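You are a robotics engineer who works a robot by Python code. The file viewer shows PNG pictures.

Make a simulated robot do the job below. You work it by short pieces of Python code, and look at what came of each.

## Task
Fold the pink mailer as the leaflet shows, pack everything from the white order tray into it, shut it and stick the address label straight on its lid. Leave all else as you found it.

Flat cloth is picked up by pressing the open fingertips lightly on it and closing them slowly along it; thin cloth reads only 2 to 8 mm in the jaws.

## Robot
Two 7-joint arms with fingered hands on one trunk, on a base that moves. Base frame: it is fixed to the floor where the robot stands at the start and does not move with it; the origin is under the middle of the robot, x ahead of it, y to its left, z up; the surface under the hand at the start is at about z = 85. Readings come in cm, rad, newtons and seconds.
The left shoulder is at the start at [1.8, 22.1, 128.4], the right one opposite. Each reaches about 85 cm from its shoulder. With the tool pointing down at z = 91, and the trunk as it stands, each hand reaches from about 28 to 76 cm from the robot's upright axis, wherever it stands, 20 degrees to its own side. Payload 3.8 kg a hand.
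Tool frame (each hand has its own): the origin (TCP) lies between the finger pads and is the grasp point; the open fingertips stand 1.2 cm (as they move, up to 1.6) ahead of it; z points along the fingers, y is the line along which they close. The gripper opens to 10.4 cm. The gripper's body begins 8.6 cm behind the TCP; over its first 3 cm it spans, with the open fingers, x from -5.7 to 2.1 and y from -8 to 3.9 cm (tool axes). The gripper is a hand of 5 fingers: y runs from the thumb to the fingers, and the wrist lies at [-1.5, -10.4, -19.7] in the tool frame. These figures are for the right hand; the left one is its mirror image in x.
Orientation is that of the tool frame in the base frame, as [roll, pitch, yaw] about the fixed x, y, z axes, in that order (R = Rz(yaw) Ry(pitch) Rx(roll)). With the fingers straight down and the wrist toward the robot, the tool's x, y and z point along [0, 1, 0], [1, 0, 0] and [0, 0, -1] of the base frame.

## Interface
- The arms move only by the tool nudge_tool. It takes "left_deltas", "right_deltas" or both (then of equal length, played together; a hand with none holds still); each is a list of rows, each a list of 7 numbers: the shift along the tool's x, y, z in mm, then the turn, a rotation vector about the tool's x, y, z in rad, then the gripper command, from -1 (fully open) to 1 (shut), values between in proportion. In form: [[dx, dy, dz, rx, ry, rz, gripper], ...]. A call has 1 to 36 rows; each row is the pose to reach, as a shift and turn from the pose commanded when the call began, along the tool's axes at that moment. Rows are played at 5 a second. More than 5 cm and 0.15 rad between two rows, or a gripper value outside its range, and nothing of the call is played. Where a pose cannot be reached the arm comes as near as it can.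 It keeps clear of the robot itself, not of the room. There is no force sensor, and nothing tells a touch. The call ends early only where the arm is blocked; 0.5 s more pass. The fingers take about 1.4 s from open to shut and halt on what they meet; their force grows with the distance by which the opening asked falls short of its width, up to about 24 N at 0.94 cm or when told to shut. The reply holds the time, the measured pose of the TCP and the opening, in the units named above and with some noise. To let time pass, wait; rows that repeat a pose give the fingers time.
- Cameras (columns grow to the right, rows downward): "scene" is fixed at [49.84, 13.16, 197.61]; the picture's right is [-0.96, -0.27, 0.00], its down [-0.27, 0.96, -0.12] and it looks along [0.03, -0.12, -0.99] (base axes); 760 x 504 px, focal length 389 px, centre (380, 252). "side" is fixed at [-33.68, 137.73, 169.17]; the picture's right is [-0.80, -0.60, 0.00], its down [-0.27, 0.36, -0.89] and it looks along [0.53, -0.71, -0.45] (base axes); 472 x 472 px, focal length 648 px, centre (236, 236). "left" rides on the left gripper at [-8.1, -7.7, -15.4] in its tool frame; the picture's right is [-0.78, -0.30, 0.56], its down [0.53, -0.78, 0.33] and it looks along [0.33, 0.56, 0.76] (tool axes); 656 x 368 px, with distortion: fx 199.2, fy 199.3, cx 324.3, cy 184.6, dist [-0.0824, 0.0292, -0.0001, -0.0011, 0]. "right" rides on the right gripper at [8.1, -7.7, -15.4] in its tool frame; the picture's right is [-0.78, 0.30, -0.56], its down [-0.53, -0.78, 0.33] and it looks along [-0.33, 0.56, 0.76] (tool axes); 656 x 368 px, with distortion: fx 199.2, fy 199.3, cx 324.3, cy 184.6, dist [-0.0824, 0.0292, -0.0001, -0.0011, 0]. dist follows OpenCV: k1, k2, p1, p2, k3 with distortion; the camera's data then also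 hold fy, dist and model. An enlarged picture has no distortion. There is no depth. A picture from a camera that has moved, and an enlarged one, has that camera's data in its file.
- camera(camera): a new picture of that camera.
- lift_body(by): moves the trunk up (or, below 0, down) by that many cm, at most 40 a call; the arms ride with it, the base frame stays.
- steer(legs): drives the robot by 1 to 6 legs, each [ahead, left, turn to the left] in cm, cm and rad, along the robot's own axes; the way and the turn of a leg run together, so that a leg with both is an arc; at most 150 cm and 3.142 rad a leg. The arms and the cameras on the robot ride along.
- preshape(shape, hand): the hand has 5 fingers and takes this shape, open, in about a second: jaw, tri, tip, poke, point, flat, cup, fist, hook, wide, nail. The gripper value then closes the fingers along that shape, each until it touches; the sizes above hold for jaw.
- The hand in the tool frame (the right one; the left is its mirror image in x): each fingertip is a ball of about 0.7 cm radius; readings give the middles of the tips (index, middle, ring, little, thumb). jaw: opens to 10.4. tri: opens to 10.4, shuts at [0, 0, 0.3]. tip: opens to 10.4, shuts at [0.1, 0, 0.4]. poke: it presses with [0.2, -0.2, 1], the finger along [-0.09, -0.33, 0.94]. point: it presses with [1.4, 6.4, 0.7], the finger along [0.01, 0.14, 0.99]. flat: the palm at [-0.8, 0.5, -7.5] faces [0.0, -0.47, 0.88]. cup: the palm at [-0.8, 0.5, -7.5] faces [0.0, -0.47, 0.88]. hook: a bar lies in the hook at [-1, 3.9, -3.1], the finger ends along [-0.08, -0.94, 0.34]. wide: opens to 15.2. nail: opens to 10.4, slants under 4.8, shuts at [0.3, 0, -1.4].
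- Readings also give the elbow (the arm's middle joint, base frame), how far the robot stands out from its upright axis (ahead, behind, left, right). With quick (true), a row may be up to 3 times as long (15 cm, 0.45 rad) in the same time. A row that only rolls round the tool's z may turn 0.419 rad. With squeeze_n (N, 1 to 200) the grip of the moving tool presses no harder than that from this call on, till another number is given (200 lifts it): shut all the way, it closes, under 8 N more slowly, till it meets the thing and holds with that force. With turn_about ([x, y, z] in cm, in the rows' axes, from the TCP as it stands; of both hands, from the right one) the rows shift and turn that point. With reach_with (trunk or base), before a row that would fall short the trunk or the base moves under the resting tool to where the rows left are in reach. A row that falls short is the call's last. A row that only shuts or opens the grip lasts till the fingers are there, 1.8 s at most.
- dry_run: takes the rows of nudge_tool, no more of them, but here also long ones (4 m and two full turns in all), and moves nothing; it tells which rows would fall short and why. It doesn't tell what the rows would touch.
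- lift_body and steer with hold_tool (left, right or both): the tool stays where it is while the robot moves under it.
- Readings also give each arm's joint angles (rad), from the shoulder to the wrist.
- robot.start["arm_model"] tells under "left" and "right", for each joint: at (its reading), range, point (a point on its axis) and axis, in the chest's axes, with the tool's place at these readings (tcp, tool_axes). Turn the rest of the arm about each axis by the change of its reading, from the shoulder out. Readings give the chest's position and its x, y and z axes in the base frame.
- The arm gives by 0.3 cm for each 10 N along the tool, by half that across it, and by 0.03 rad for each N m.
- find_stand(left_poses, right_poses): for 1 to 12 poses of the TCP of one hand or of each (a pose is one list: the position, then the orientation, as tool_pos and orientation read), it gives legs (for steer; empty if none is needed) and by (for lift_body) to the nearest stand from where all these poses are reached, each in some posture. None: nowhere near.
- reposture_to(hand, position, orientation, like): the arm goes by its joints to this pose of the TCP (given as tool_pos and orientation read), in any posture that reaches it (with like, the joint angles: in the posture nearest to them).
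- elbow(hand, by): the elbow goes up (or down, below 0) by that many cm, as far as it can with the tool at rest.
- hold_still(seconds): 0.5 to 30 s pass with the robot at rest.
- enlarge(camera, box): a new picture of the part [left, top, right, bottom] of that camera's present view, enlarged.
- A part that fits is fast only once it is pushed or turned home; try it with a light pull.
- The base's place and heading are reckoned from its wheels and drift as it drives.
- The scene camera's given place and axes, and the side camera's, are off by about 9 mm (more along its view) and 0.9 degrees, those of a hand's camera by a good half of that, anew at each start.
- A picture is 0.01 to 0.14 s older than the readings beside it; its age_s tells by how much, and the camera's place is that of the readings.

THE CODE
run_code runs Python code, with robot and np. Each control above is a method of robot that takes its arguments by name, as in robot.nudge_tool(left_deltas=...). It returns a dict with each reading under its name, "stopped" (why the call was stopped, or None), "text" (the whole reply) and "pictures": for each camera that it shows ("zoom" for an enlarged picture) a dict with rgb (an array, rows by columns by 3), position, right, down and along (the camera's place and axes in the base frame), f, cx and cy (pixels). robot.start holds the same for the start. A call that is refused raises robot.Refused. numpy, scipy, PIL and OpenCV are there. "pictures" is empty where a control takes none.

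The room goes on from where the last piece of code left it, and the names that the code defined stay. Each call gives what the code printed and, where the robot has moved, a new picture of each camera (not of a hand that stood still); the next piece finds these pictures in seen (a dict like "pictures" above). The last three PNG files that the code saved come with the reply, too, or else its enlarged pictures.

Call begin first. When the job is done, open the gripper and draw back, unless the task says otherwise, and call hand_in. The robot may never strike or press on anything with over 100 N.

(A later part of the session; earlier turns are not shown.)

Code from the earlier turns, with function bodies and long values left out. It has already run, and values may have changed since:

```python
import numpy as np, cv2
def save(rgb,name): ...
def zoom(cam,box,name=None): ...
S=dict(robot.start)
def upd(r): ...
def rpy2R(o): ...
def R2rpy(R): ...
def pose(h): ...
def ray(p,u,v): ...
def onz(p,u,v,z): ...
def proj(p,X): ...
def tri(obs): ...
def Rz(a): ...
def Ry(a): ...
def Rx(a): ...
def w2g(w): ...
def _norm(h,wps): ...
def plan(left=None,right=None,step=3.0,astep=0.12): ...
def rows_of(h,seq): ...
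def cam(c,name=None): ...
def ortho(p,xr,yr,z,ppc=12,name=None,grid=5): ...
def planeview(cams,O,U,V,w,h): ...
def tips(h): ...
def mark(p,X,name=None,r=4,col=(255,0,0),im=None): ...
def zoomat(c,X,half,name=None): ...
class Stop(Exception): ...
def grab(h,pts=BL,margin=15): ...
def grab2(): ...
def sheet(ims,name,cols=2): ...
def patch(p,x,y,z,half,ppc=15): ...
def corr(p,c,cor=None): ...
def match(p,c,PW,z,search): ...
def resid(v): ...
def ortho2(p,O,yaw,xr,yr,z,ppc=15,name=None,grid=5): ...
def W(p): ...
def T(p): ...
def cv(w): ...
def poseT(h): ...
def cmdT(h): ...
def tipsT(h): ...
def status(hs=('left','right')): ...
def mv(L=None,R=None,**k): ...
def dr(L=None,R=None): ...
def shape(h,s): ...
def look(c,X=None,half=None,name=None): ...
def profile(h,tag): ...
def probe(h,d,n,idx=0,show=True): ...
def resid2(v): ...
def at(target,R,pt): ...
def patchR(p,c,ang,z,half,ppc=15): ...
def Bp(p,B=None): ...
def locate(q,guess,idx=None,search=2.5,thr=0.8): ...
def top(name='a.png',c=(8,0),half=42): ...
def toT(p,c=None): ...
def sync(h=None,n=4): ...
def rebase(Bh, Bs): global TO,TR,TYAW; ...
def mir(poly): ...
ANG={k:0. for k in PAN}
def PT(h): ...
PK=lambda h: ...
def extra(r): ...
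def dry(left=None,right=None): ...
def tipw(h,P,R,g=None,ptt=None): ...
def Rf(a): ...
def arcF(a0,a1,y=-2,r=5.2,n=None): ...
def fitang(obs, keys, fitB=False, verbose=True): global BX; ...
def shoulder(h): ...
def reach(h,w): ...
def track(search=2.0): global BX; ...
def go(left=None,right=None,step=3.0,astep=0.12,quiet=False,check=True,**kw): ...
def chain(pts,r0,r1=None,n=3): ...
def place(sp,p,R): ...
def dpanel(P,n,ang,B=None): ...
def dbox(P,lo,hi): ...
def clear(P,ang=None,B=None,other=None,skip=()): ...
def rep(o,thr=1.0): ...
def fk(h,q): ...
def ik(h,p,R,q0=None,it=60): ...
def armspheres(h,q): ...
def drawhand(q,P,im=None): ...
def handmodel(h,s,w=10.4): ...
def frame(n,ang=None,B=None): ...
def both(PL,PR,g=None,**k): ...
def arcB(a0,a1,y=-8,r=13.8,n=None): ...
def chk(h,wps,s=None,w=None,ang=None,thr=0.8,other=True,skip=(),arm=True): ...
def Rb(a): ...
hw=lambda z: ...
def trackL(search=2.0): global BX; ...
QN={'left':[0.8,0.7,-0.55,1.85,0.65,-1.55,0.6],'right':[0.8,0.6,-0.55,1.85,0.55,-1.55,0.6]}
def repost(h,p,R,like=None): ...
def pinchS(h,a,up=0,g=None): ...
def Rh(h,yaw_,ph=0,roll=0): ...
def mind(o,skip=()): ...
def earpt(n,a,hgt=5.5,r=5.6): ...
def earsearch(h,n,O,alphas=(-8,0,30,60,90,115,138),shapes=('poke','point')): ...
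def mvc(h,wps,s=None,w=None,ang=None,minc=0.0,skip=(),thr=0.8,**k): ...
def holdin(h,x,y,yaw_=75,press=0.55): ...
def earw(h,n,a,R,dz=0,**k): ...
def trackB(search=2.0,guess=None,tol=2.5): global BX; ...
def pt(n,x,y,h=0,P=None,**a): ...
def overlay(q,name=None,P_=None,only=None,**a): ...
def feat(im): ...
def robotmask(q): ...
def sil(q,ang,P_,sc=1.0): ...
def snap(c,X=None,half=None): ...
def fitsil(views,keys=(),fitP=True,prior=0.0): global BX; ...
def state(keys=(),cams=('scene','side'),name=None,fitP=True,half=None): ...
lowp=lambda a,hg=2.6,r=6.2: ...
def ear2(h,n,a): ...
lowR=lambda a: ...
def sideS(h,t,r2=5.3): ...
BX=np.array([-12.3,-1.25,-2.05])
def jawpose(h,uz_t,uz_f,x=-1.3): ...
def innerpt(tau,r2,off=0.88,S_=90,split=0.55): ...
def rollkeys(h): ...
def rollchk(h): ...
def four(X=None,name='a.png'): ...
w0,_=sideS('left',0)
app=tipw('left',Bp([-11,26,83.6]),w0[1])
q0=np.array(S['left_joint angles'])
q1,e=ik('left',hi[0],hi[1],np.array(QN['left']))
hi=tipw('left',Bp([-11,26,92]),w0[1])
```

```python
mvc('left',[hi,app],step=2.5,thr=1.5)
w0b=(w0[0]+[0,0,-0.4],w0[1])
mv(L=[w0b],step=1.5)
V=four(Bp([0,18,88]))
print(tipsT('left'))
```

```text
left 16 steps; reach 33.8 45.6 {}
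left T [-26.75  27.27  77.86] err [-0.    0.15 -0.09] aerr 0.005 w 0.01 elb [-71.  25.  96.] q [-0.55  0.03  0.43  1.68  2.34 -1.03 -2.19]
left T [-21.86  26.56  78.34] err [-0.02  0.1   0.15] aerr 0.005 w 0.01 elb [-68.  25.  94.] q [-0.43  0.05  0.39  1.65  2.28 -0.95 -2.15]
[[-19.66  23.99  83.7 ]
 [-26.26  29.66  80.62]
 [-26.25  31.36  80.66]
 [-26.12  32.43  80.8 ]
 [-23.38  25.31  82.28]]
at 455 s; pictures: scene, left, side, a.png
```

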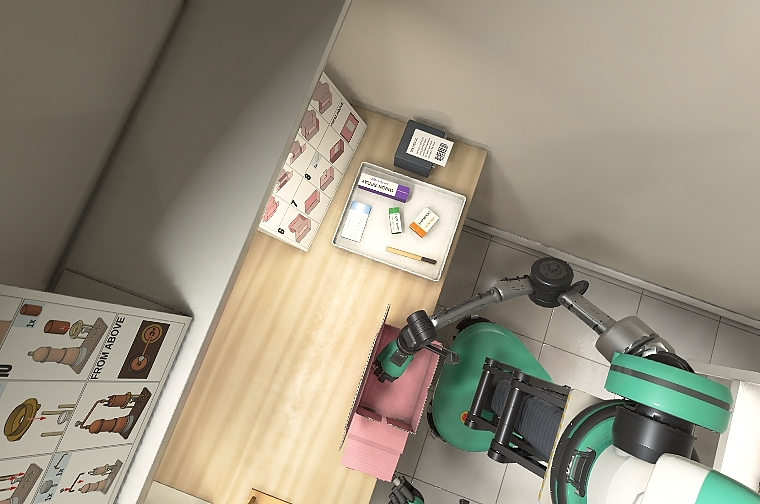

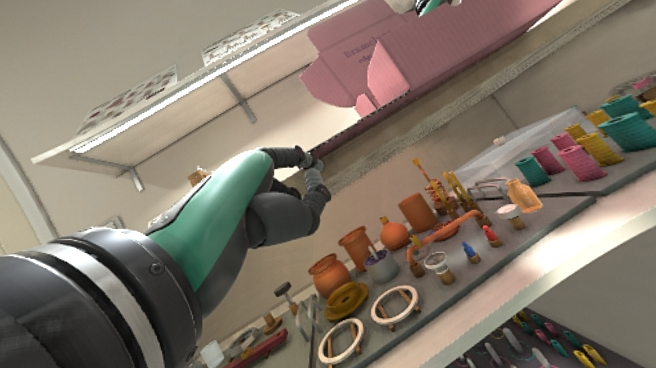

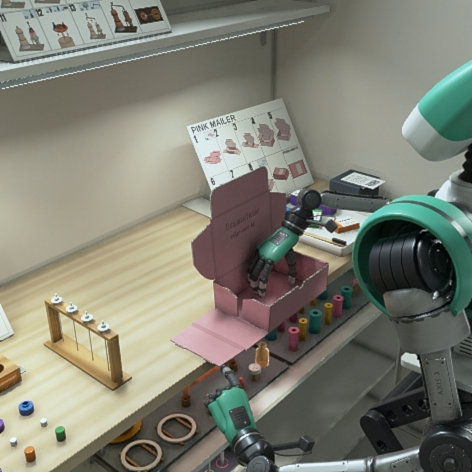

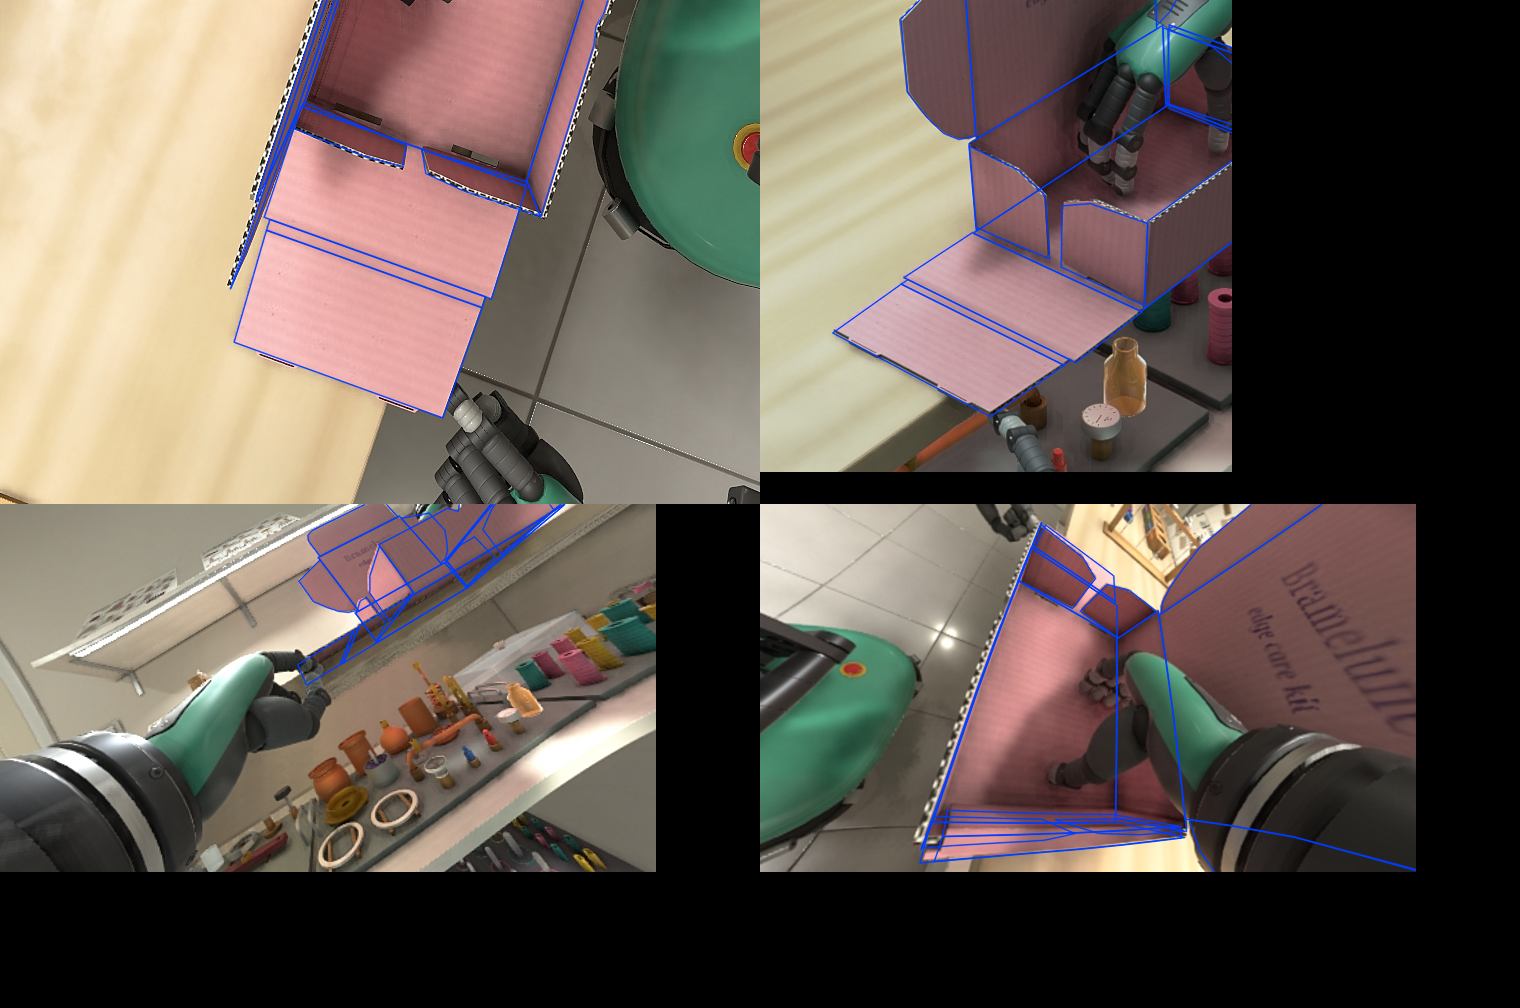

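```python
def sL(t):
    w,A_=sideS('left',t); return (w[0]+[0.8*max(0,1-t/3),0.15,0],w[1]),A_
ws=[sL(t)[0] for t in np.arange(0,11.01,0.5)]
dr(L=[(ws[0][0]+[0,0,-0.4],ws[0][1])]+ws)
mv(L=[(ws[0][0]+[0,0,-0.4],ws[0][1])]+ws[:9],step=1.2,astep=0.08)
ANG.update(sL(4)[1])
V=four(Bp([0,14,88]))
```

```text
24 rows: ['every row is in reach']
left T [-17.34  21.02  92.73] err [-0.02  0.14  0.02] aerr 0.003 w 0.01 elb [-57.  44. 101.] q [-0.11  0.83  0.07  1.81  2.2  -1.04 -1.45]
at 460 s; pictures: scene, right, left, side, a.png
```

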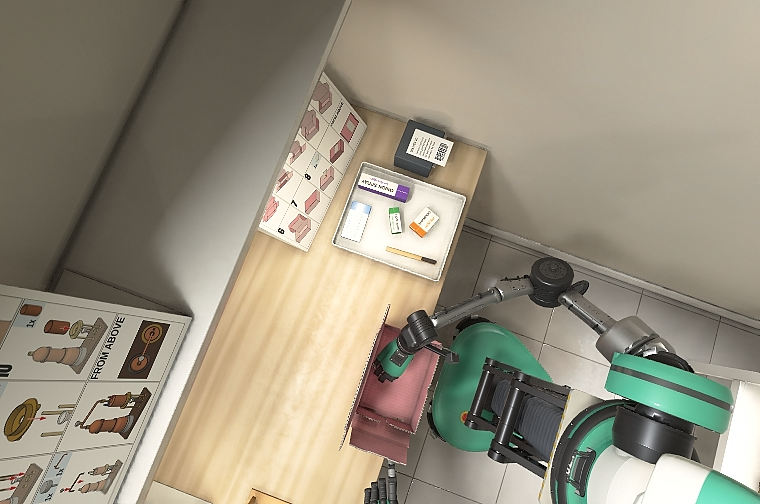

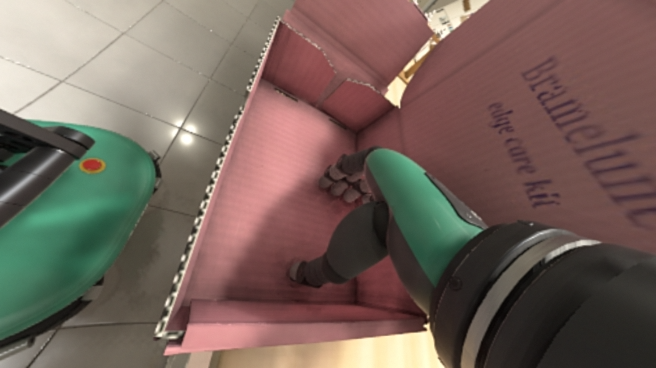

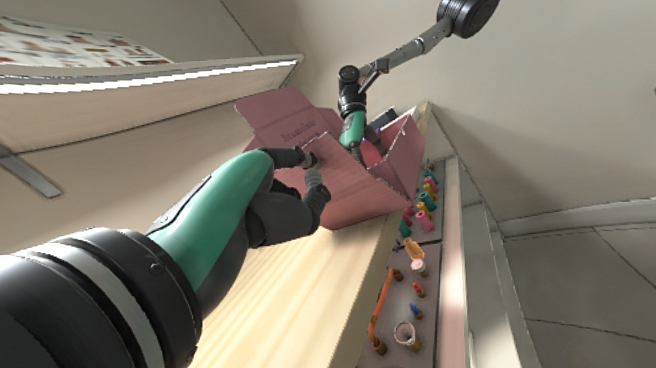

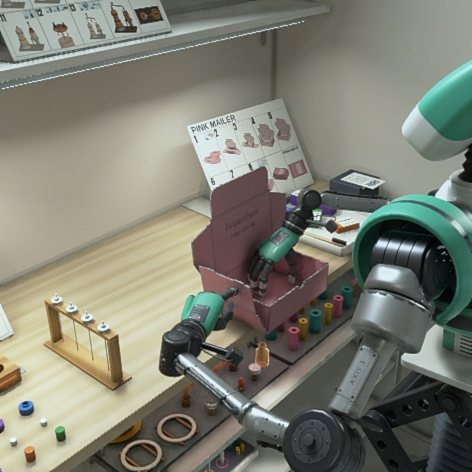

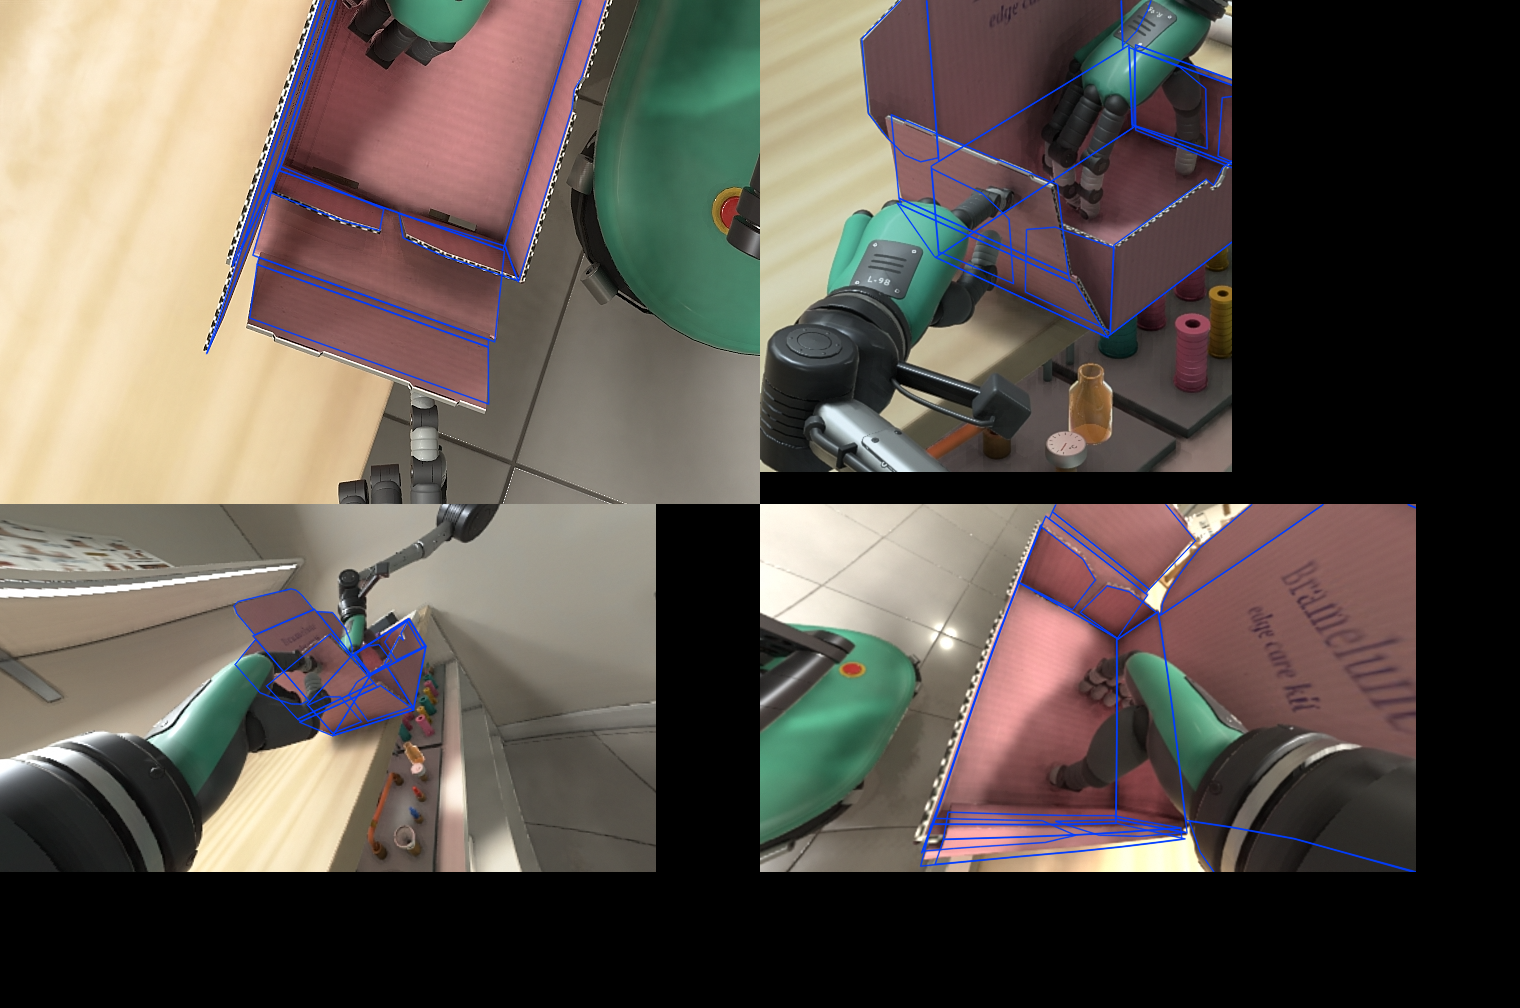

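```python
mv(L=ws[9:17],step=1.0,astep=0.08)
ANG.update(sL(8)[1])
V=four(Bp([0,10,88]))
```

```text
left T [-16.72  11.45  92.19] err [0.06 0.18 0.03] aerr 0.008 w 0.01 elb [-48.  45. 105.] q [ 0.41  0.97 -0.5   2.    1.62 -0.93 -0.74]
at 463 s; pictures: scene, left, side, a.png
```

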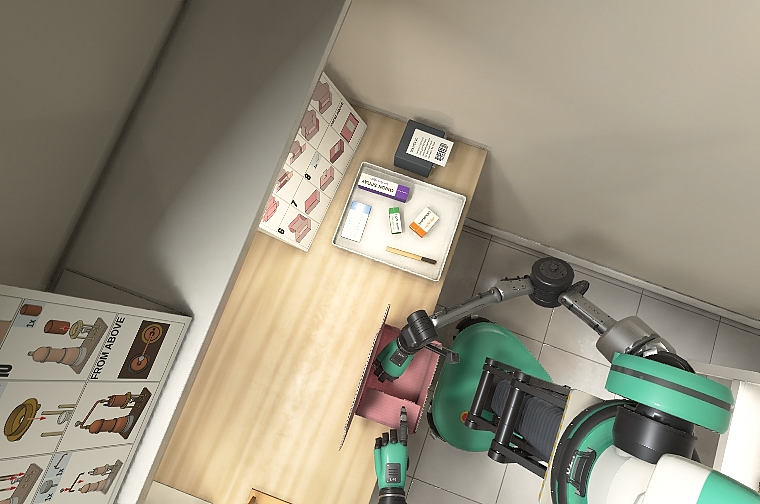

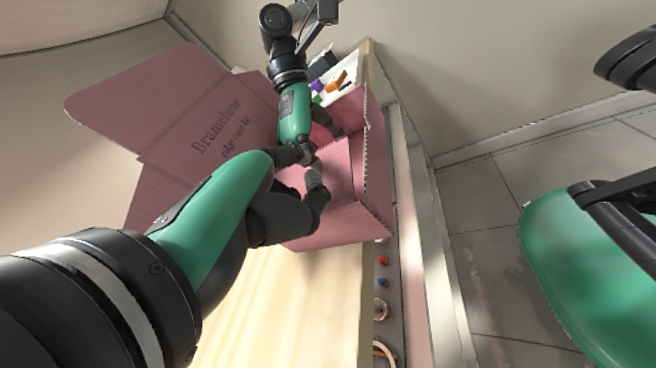

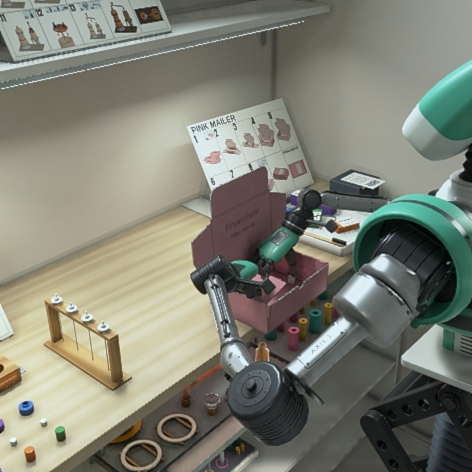

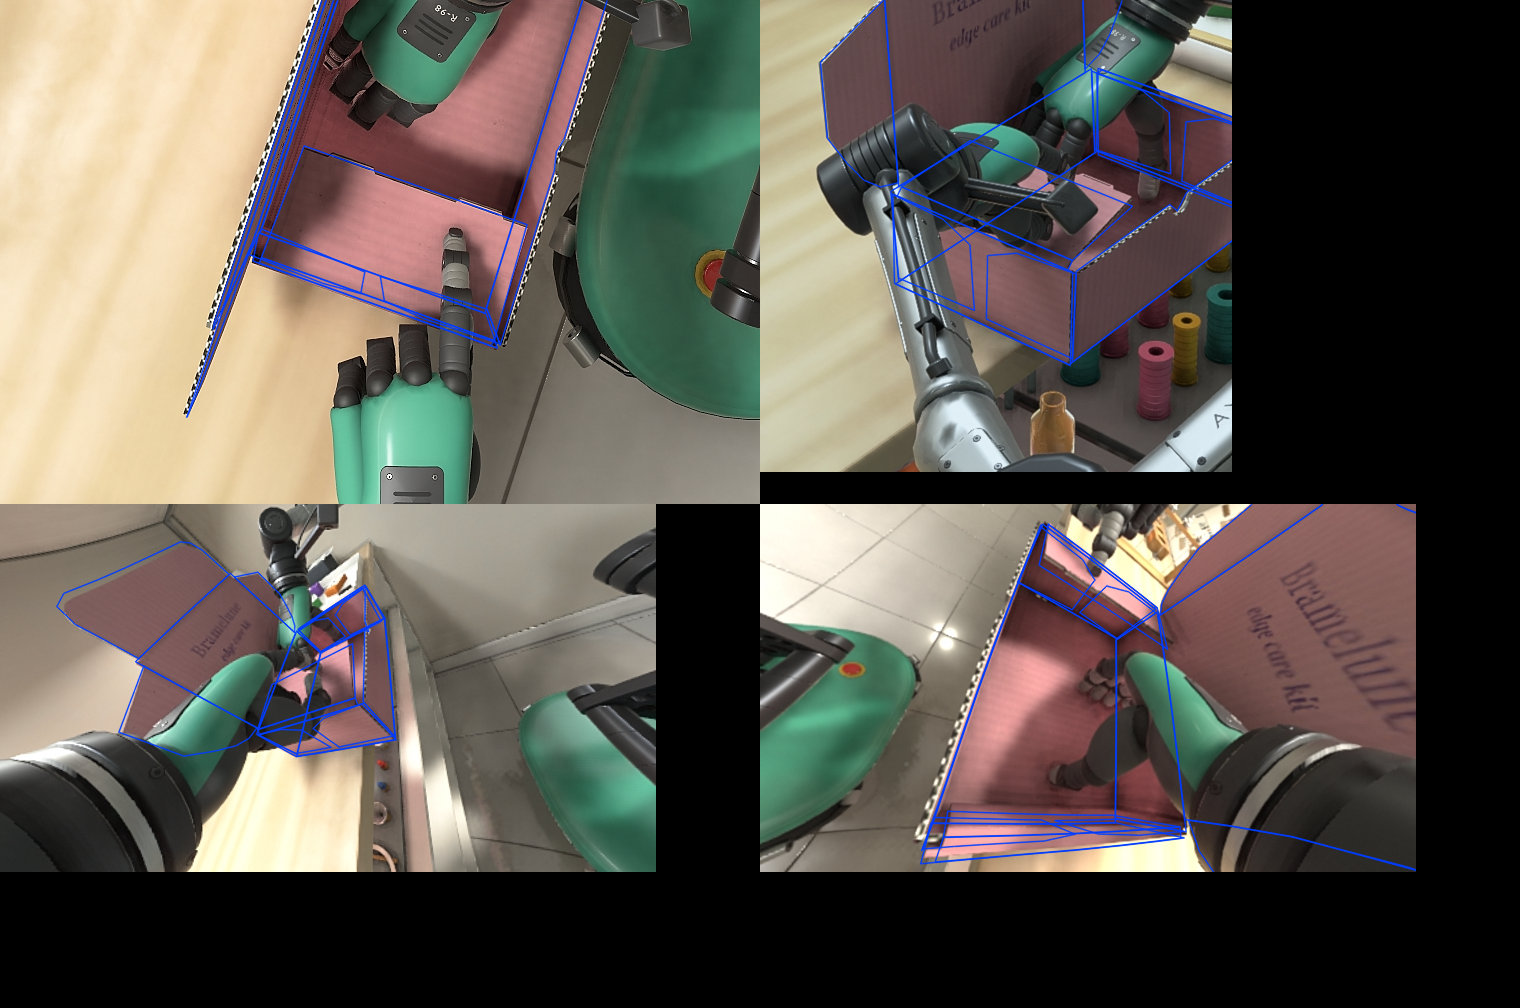

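```python
mv(L=ws[17:],step=1.0,astep=0.08)
ANG.update(sL(11)[1])
V=four(Bp([0,10,88]),'b.png')
back=[sL(t)[0] for t in (10,9,8,7,6,5)]
mv(L=back+[(back[-1][0]+[0,5,3],back[-1][1])],step=1.5,astep=0.1)
ANG.update(SL=65,TL=40,IL=35)
V=state(('SL','TL','IL'),cams=('scene','side','right'),name='a.png',fitP=False); print(BX,ANG)
```

```text
left T [-16.94  12.01  90.91] err [-0.04  0.06  0.18] aerr 0.005 w 0.01 elb [-41.  42. 105.] q [ 0.74  0.84 -0.75  1.96  1.27 -1.33 -0.41]
left T [-16.74  21.44  97.15] err [-0.24  0.11  0.07] aerr 0.005 w 0.01 elb [-54.  47. 104.] q [ 0.    1.    0.02  1.84  2.25 -1.04 -1.34]
fit [-12.97  -1.18   1.06] {'SL': 64.8, 'TL': 41.5, 'IL': 34.1} err [999, 3852, 1474]
[-12.97  -1.18   1.06] {'base': 0, 'F': 88.35962291102305, 'B': 86.32084794129028, 'FL': 88, 'FR': 90, 'BL': 87.98576993779386, 'BR': 90, 'lid': 0.606583509909397, 'DL': -0.6071316407756795, 'DR': 0.0, 'tuck': 0.0, 'SL': 64.76503920220466, 'SR': 90, 'TL': 41.47178976040369, 'TR': 90, 'IL': 34.12545135513584, 'IR': 90}
at 469 s; pictures: scene, left, side, b.png, a.png
```

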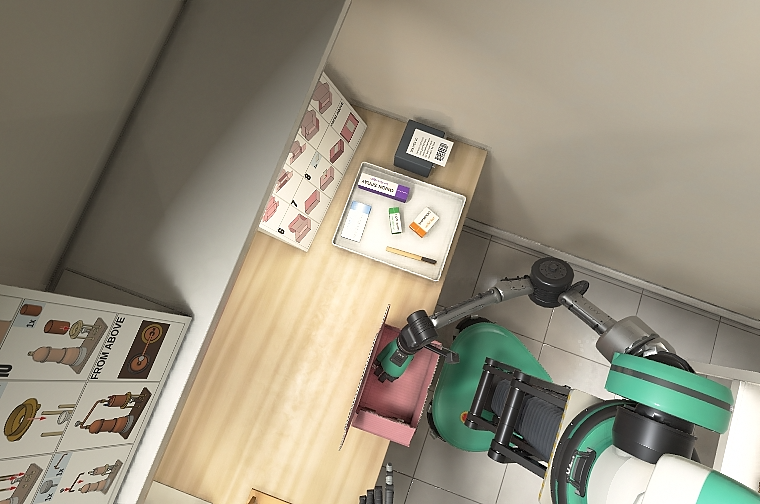

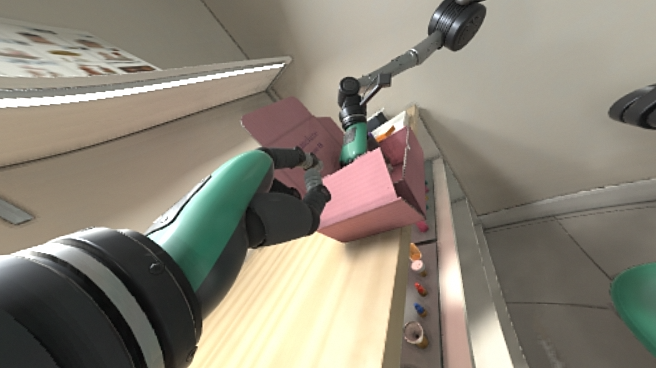

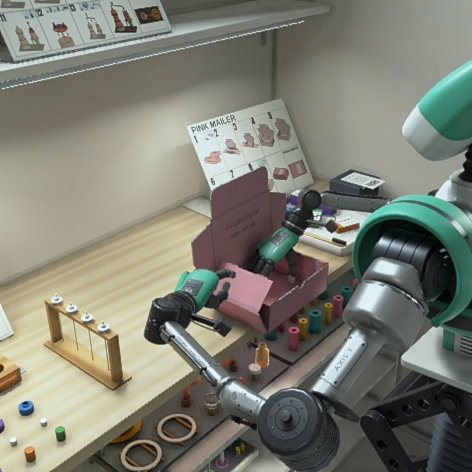

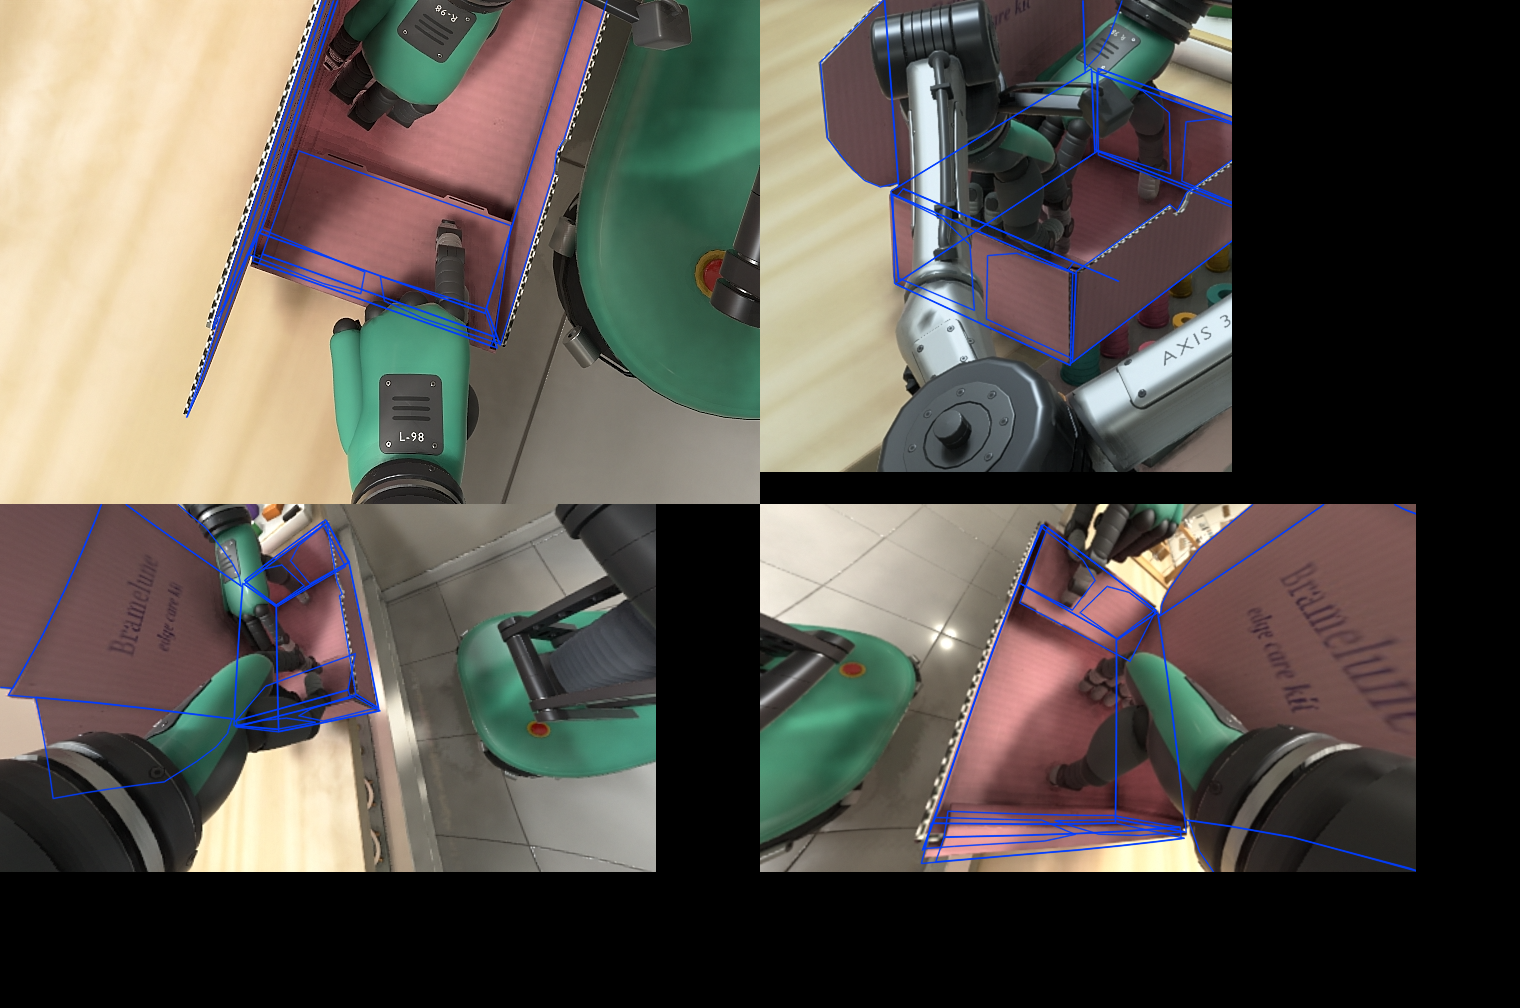

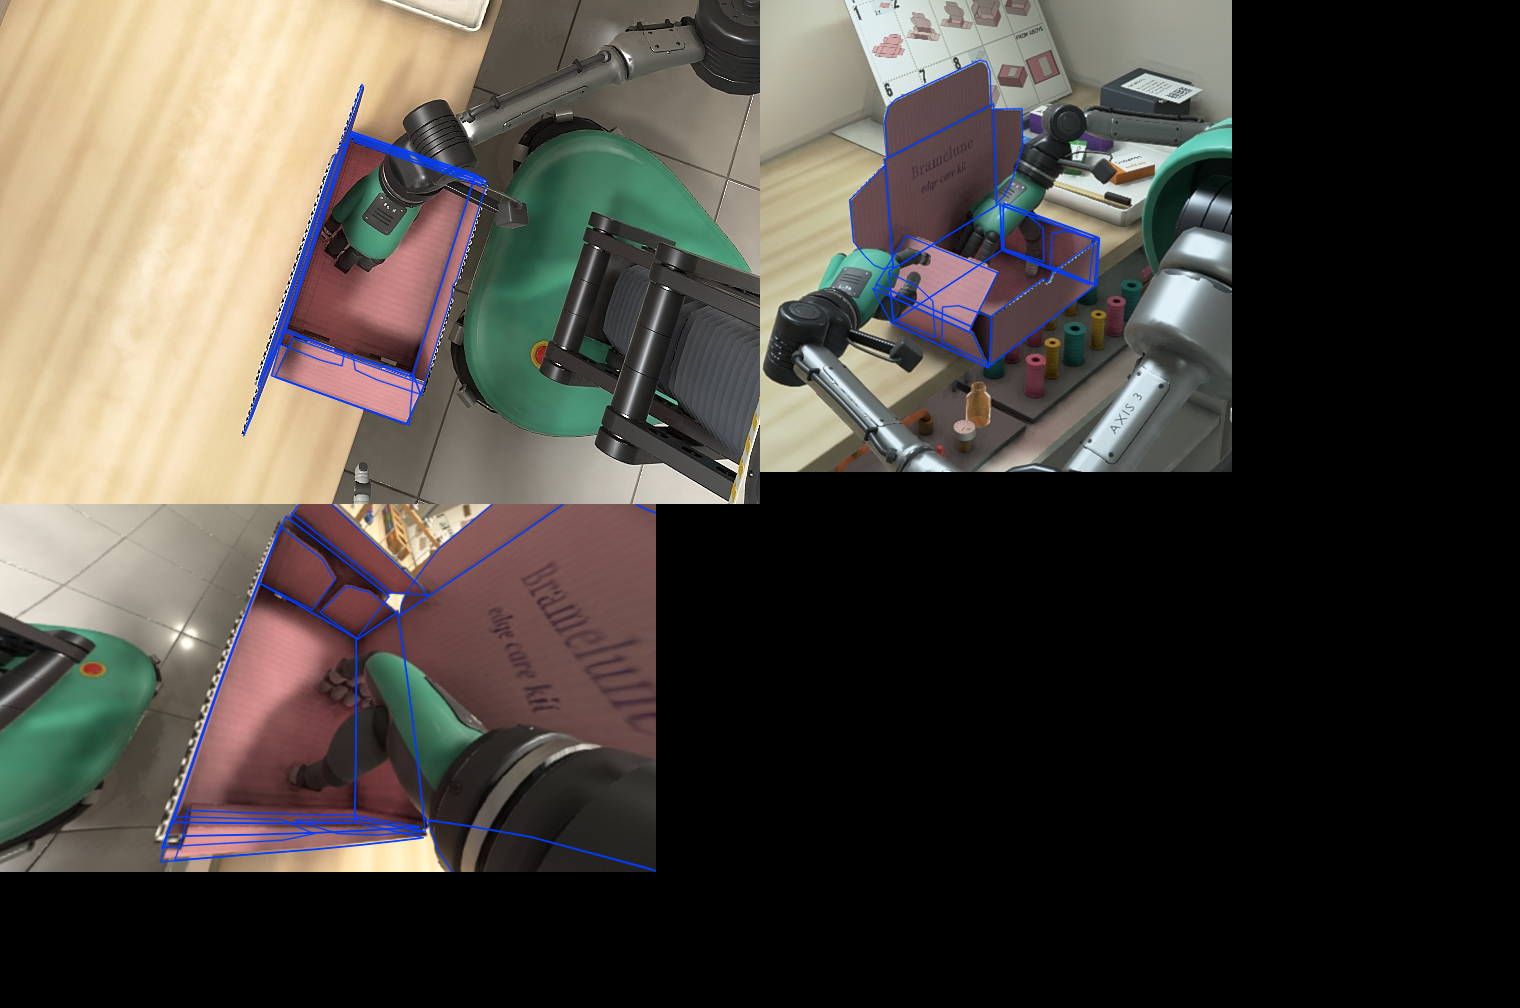

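```python
shape('left','jaw')
RKL=rollchk('left')
RKL=[(w[0]+[0,0.15,0],w[1],w[2]) for w in RKL]
ap=[(RKL[0][0]+[0,3,4],RKL[0][1]),RKL[0]]
chk('left',ap,s='jaw',w=10.4)
dr(L=ap+RKL[1:])
```

```text
75 w 10.4 ph 44 [48.] {}
75 w 10.4 ph 45 [48.6] {'IL': (0.6, -41)}
75 w 9.5 ph 44 [48.2] {'SL': (0.54, -1), 'IL': (0.77, -4)}
75 w 8.1 ph 42 [47.8] {'FL': (0.25, -1), 'SL': (0.13, -1)}
80 w 6.5 ph 34 [47.] {'FL': (0.22, -1), 'SL': (0.1, -1), 'IL': (-0.08, -4)}
95 w 6.2 ph 24 [46.] {'FL': (0.21, -1), 'SL': (0.09, -1), 'IL': (-0.07, -4)}
110 w 5.7 ph 14 [45.3] {'FL': (0.21, -1), 'SL': (0.09, -1), 'IL': (-0.07, -4)}
125 w 5.0 ph 7 [45.1] {'FL': (0.2, -1), 'SL': (0.08, -1), 'TL': (0.89, -9), 'IL': (-0.07, -4)}
138 w 4.3 ph 2 [45.1] {'FL': (0.2, -1), 'SL': (0.08, -1), 'TL': (0.87, -9), 'IL': (-0.06, -4)}
150 w 3.5 ph -1 [45.2] {'FL': (0.2, -1), 'SL': (0.07, -1), 'IL': (-0.05, -4)}
160 w 2.7 ph -4 [45.2] {'FL': (0.2, -1), 'SL': (0.07, -1), 'IL': (-0.04, -4)}
170 w 1.9 ph -6 [45.2] {'FL': (0.2, -1), 'SL': (0.07, -1), 'IL': (-0.03, -4)}
180 w 1.0 ph -11 [45.3] {'FL': (0.19, -1), 'BL': (0.73, -3), 'SL': (0.07, -1), 'IL': (-0.02, -4)}
left 7 steps; reach 43.7 48.0 {}
15 rows: ['every row is in reach']
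at 470 s; pictures: scene, left, side
```

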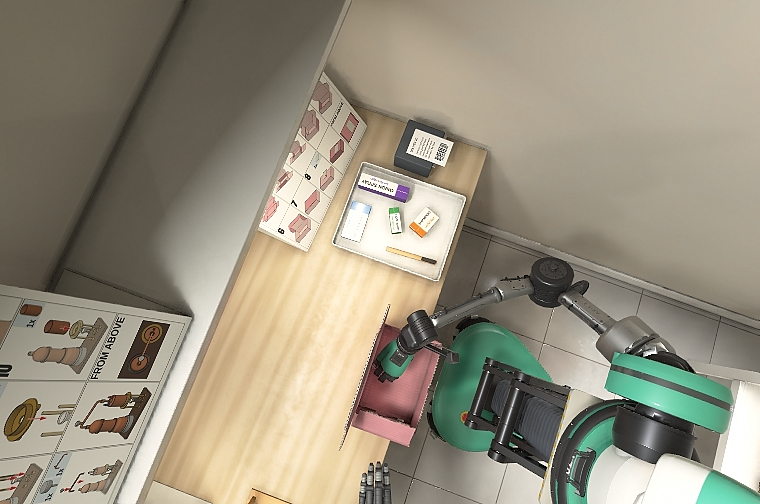

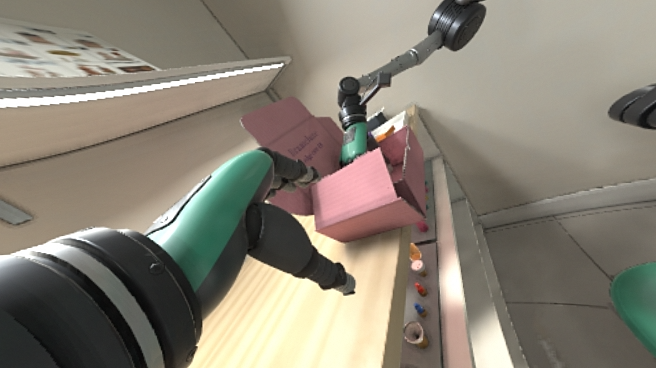

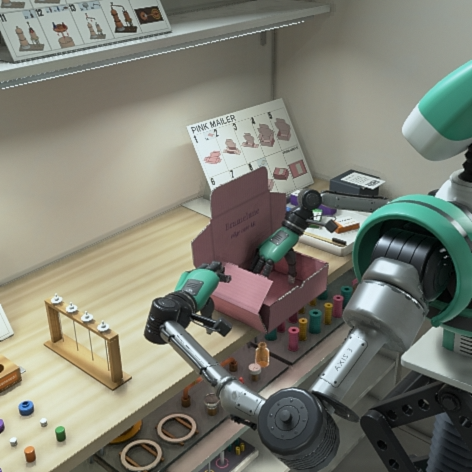

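```python
mv(L=ap,step=2,squeeze_n=200)
mv(L=RKL[1:9],step=0.6,astep=0.05,squeeze_n=200)
ANG.update(SL=90,TL=76,IL=62)
V=four(Bp([0,10,88]))
```

```text
left T [-14.61  12.11  95.84] err [-0.1   0.08 -0.12] aerr 0.003 w 10.25 elb [-46.  41. 101.] q [ 0.46  0.74 -0.37  1.58  2.18 -1.29 -1.4 ]
left T [-14.41   9.    89.62] err [0.04 0.09 0.19] aerr 0.005 w 3.96 elb [-40.  40. 104.] q [ 0.8   0.73 -0.8   1.73  1.5  -1.29 -0.87]
at 478 s; pictures: scene, left, side, a.png
```

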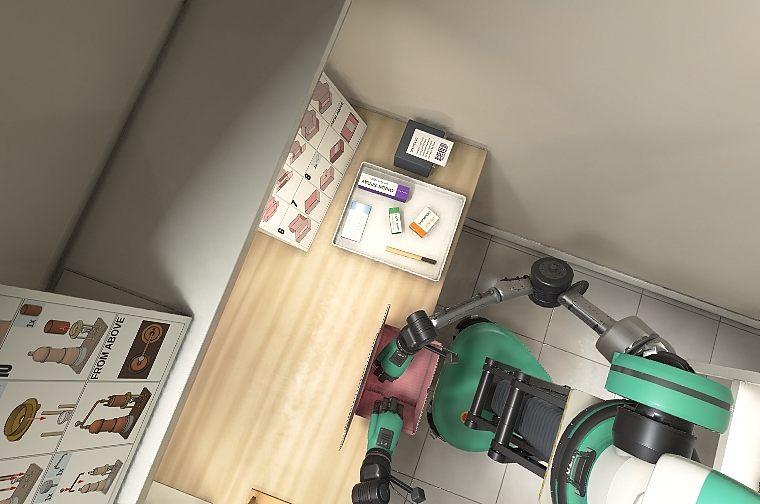

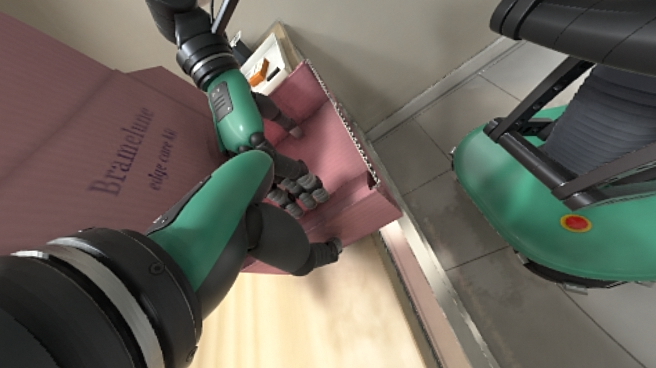

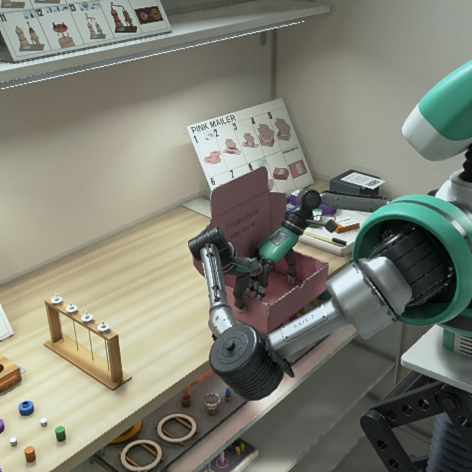

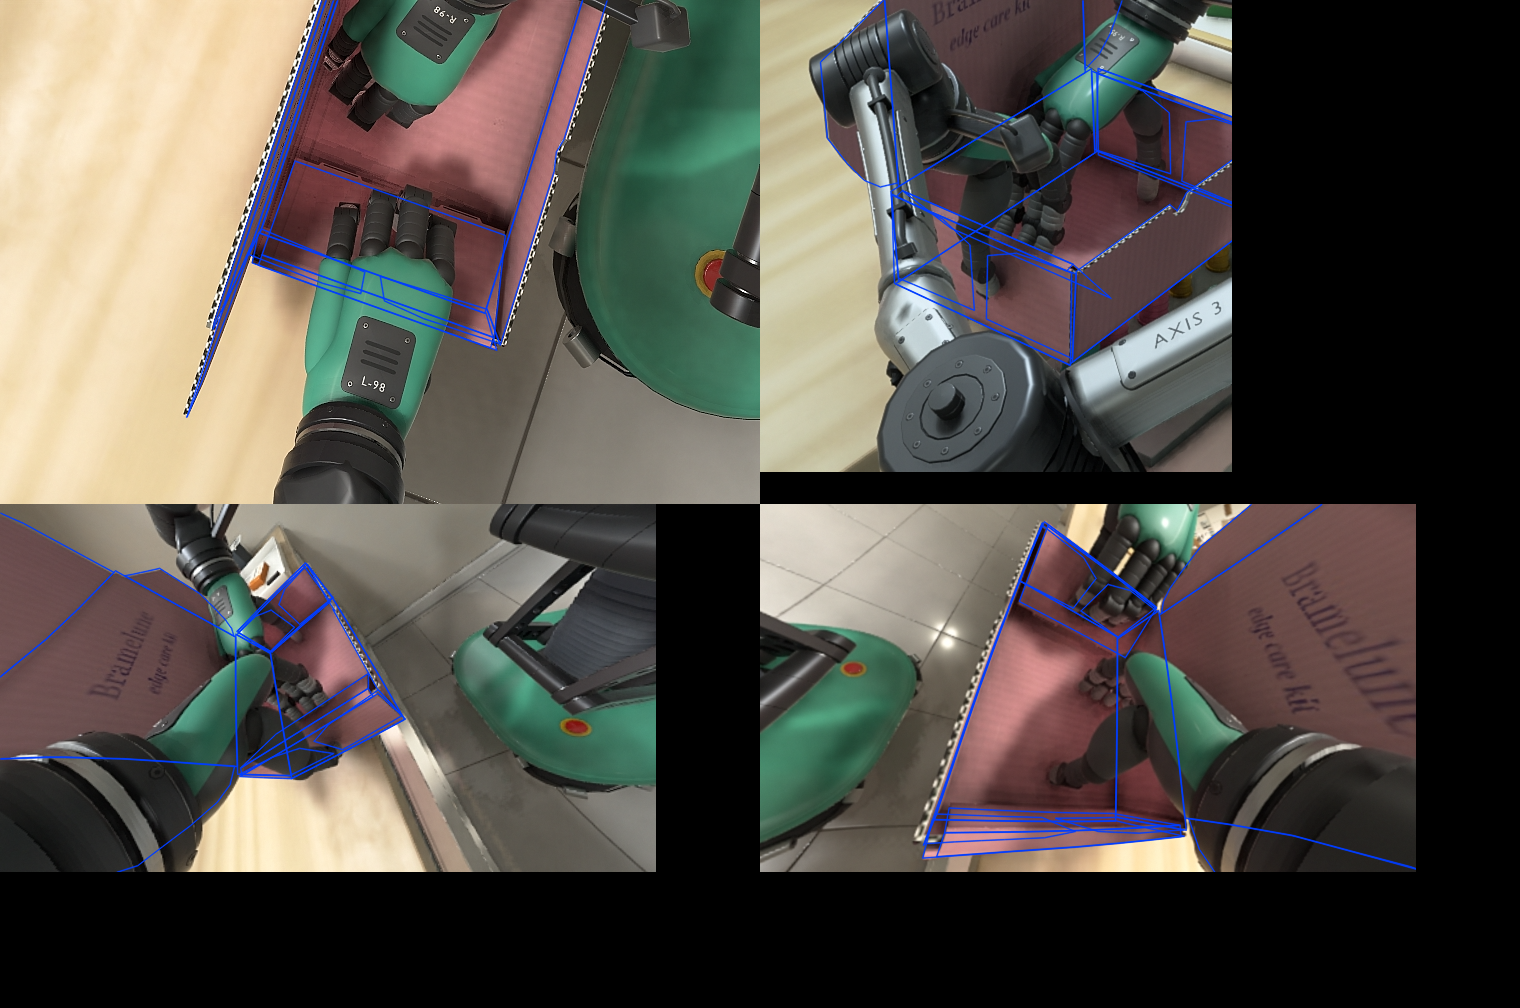

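```python
mv(L=RKL[9:11],step=0.5,astep=0.04,squeeze_n=200)
PfL=Bp([-1.3,11.6+0.1,88.1]); RfL=Rh('left',90,-4)
print(RKL[10][0],PfL)
mv(L=[(PfL+[0,-0.45,0.5],RfL,w2g(1.7)),(PfL+[0,-0.2,0.8],RfL,w2g(0.8)),(PfL+[0,0,0.9],RfL,1.0)],step=0.3,squeeze_n=200)
upd(robot.hold_still(seconds=2)); status(['left'])
b=look('right',Bp([0,11.2,86]),9)
c=look('scene',Bp([0,11.2,86]),10)
sheet([b['rgb'],c['rgb']],'a.png')
```

```text
left T [-14.45   9.78  88.6 ] err [0.01 0.1  0.21] aerr 0.006 w 2.92 elb [-39.  39. 105.] q [ 0.84  0.72 -0.85  1.72  1.43 -1.33 -0.82]
[-14.46   9.68  88.39] [-14.48  10.49  88.1 ]
left T [-14.54  10.42  88.76] err [-0.06 -0.08 -0.24] aerr 0.010 w 2.13 elb [-39.  40. 105.] q [ 0.84  0.73 -0.84  1.72  1.44 -1.34 -0.83]
left T [-14.56  10.67  88.75] err [-0.08  0.18 -0.25] aerr 0.006 w 1.28 elb [-39.  40. 105.] q [ 0.84  0.74 -0.84  1.72  1.44 -1.34 -0.83]
at 483 s; pictures: scene, left, side, a.png
```

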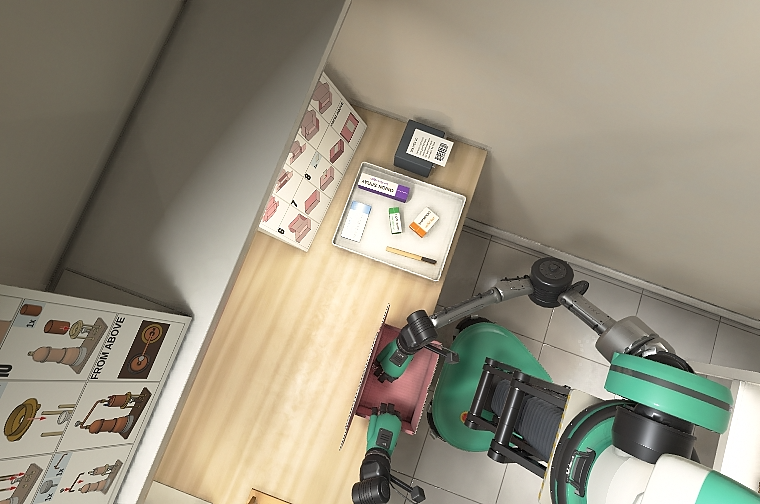

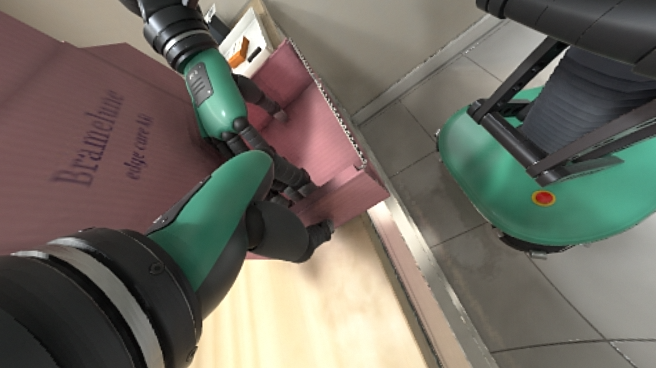

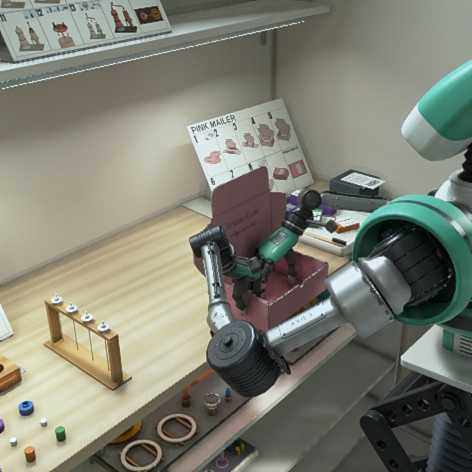

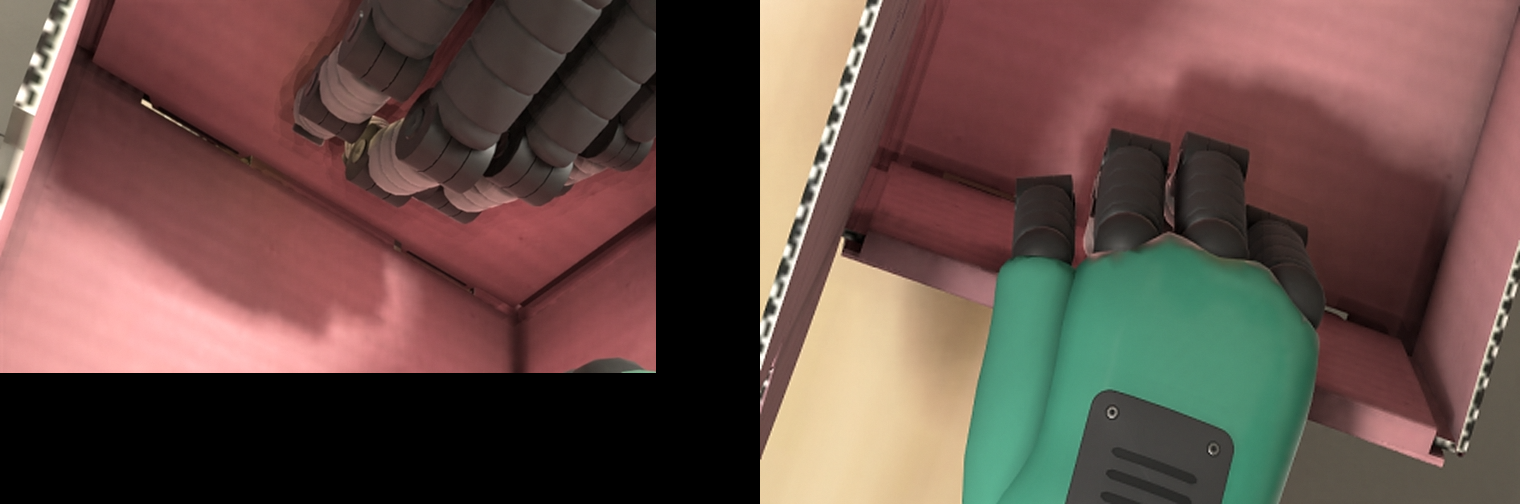

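```python
upd(robot.hold_still(seconds=1)); status(['left'])
mv(L=[(PfL+[0,0.1,0.6],RfL),(PfL+[0,0.1,0.35],RfL),(PfL+[0,0.1,0.2],RfL)],step=0.3,squeeze_n=200)
a=look('right',Bp([0,11.2,86]),9)
P_=PfL+[0,0.15,0.3]
mv(L=[(P_,RfL,w2g(1.0)),(P_,RfL,w2g(1.6)),(P_,RfL,w2g(2.4)),(P_,RfL,w2g(3.2))],step=0.3)
upd(robot.hold_still(seconds=1))
b=look('right',Bp([0,11.2,86]),9)
c=look('scene',Bp([0,11.2,86]),10)
sheet([a['rgb'],b['rgb'],c['rgb']],'a.png')
```

```text
left T [-14.55  10.66  88.74] err [-0.07  0.16 -0.26] aerr 0.007 w 1.22 elb [-39.  40. 105.] q [ 0.84  0.74 -0.84  1.72  1.44 -1.35 -0.83]
left T [-14.53  10.57  88.58] err [-0.05 -0.03  0.28] aerr 0.010 w 1.07 elb [-39.  40. 105.] q [ 0.83  0.74 -0.84  1.72  1.44 -1.34 -0.84]
left T [-14.53  10.77  88.32] err [-0.05  0.12 -0.08] aerr 0.005 w 3.26 elb [-39.  40. 105.] q [ 0.83  0.74 -0.84  1.72  1.44 -1.34 -0.84]
at 488 s; pictures: scene, left, side, a.png
```

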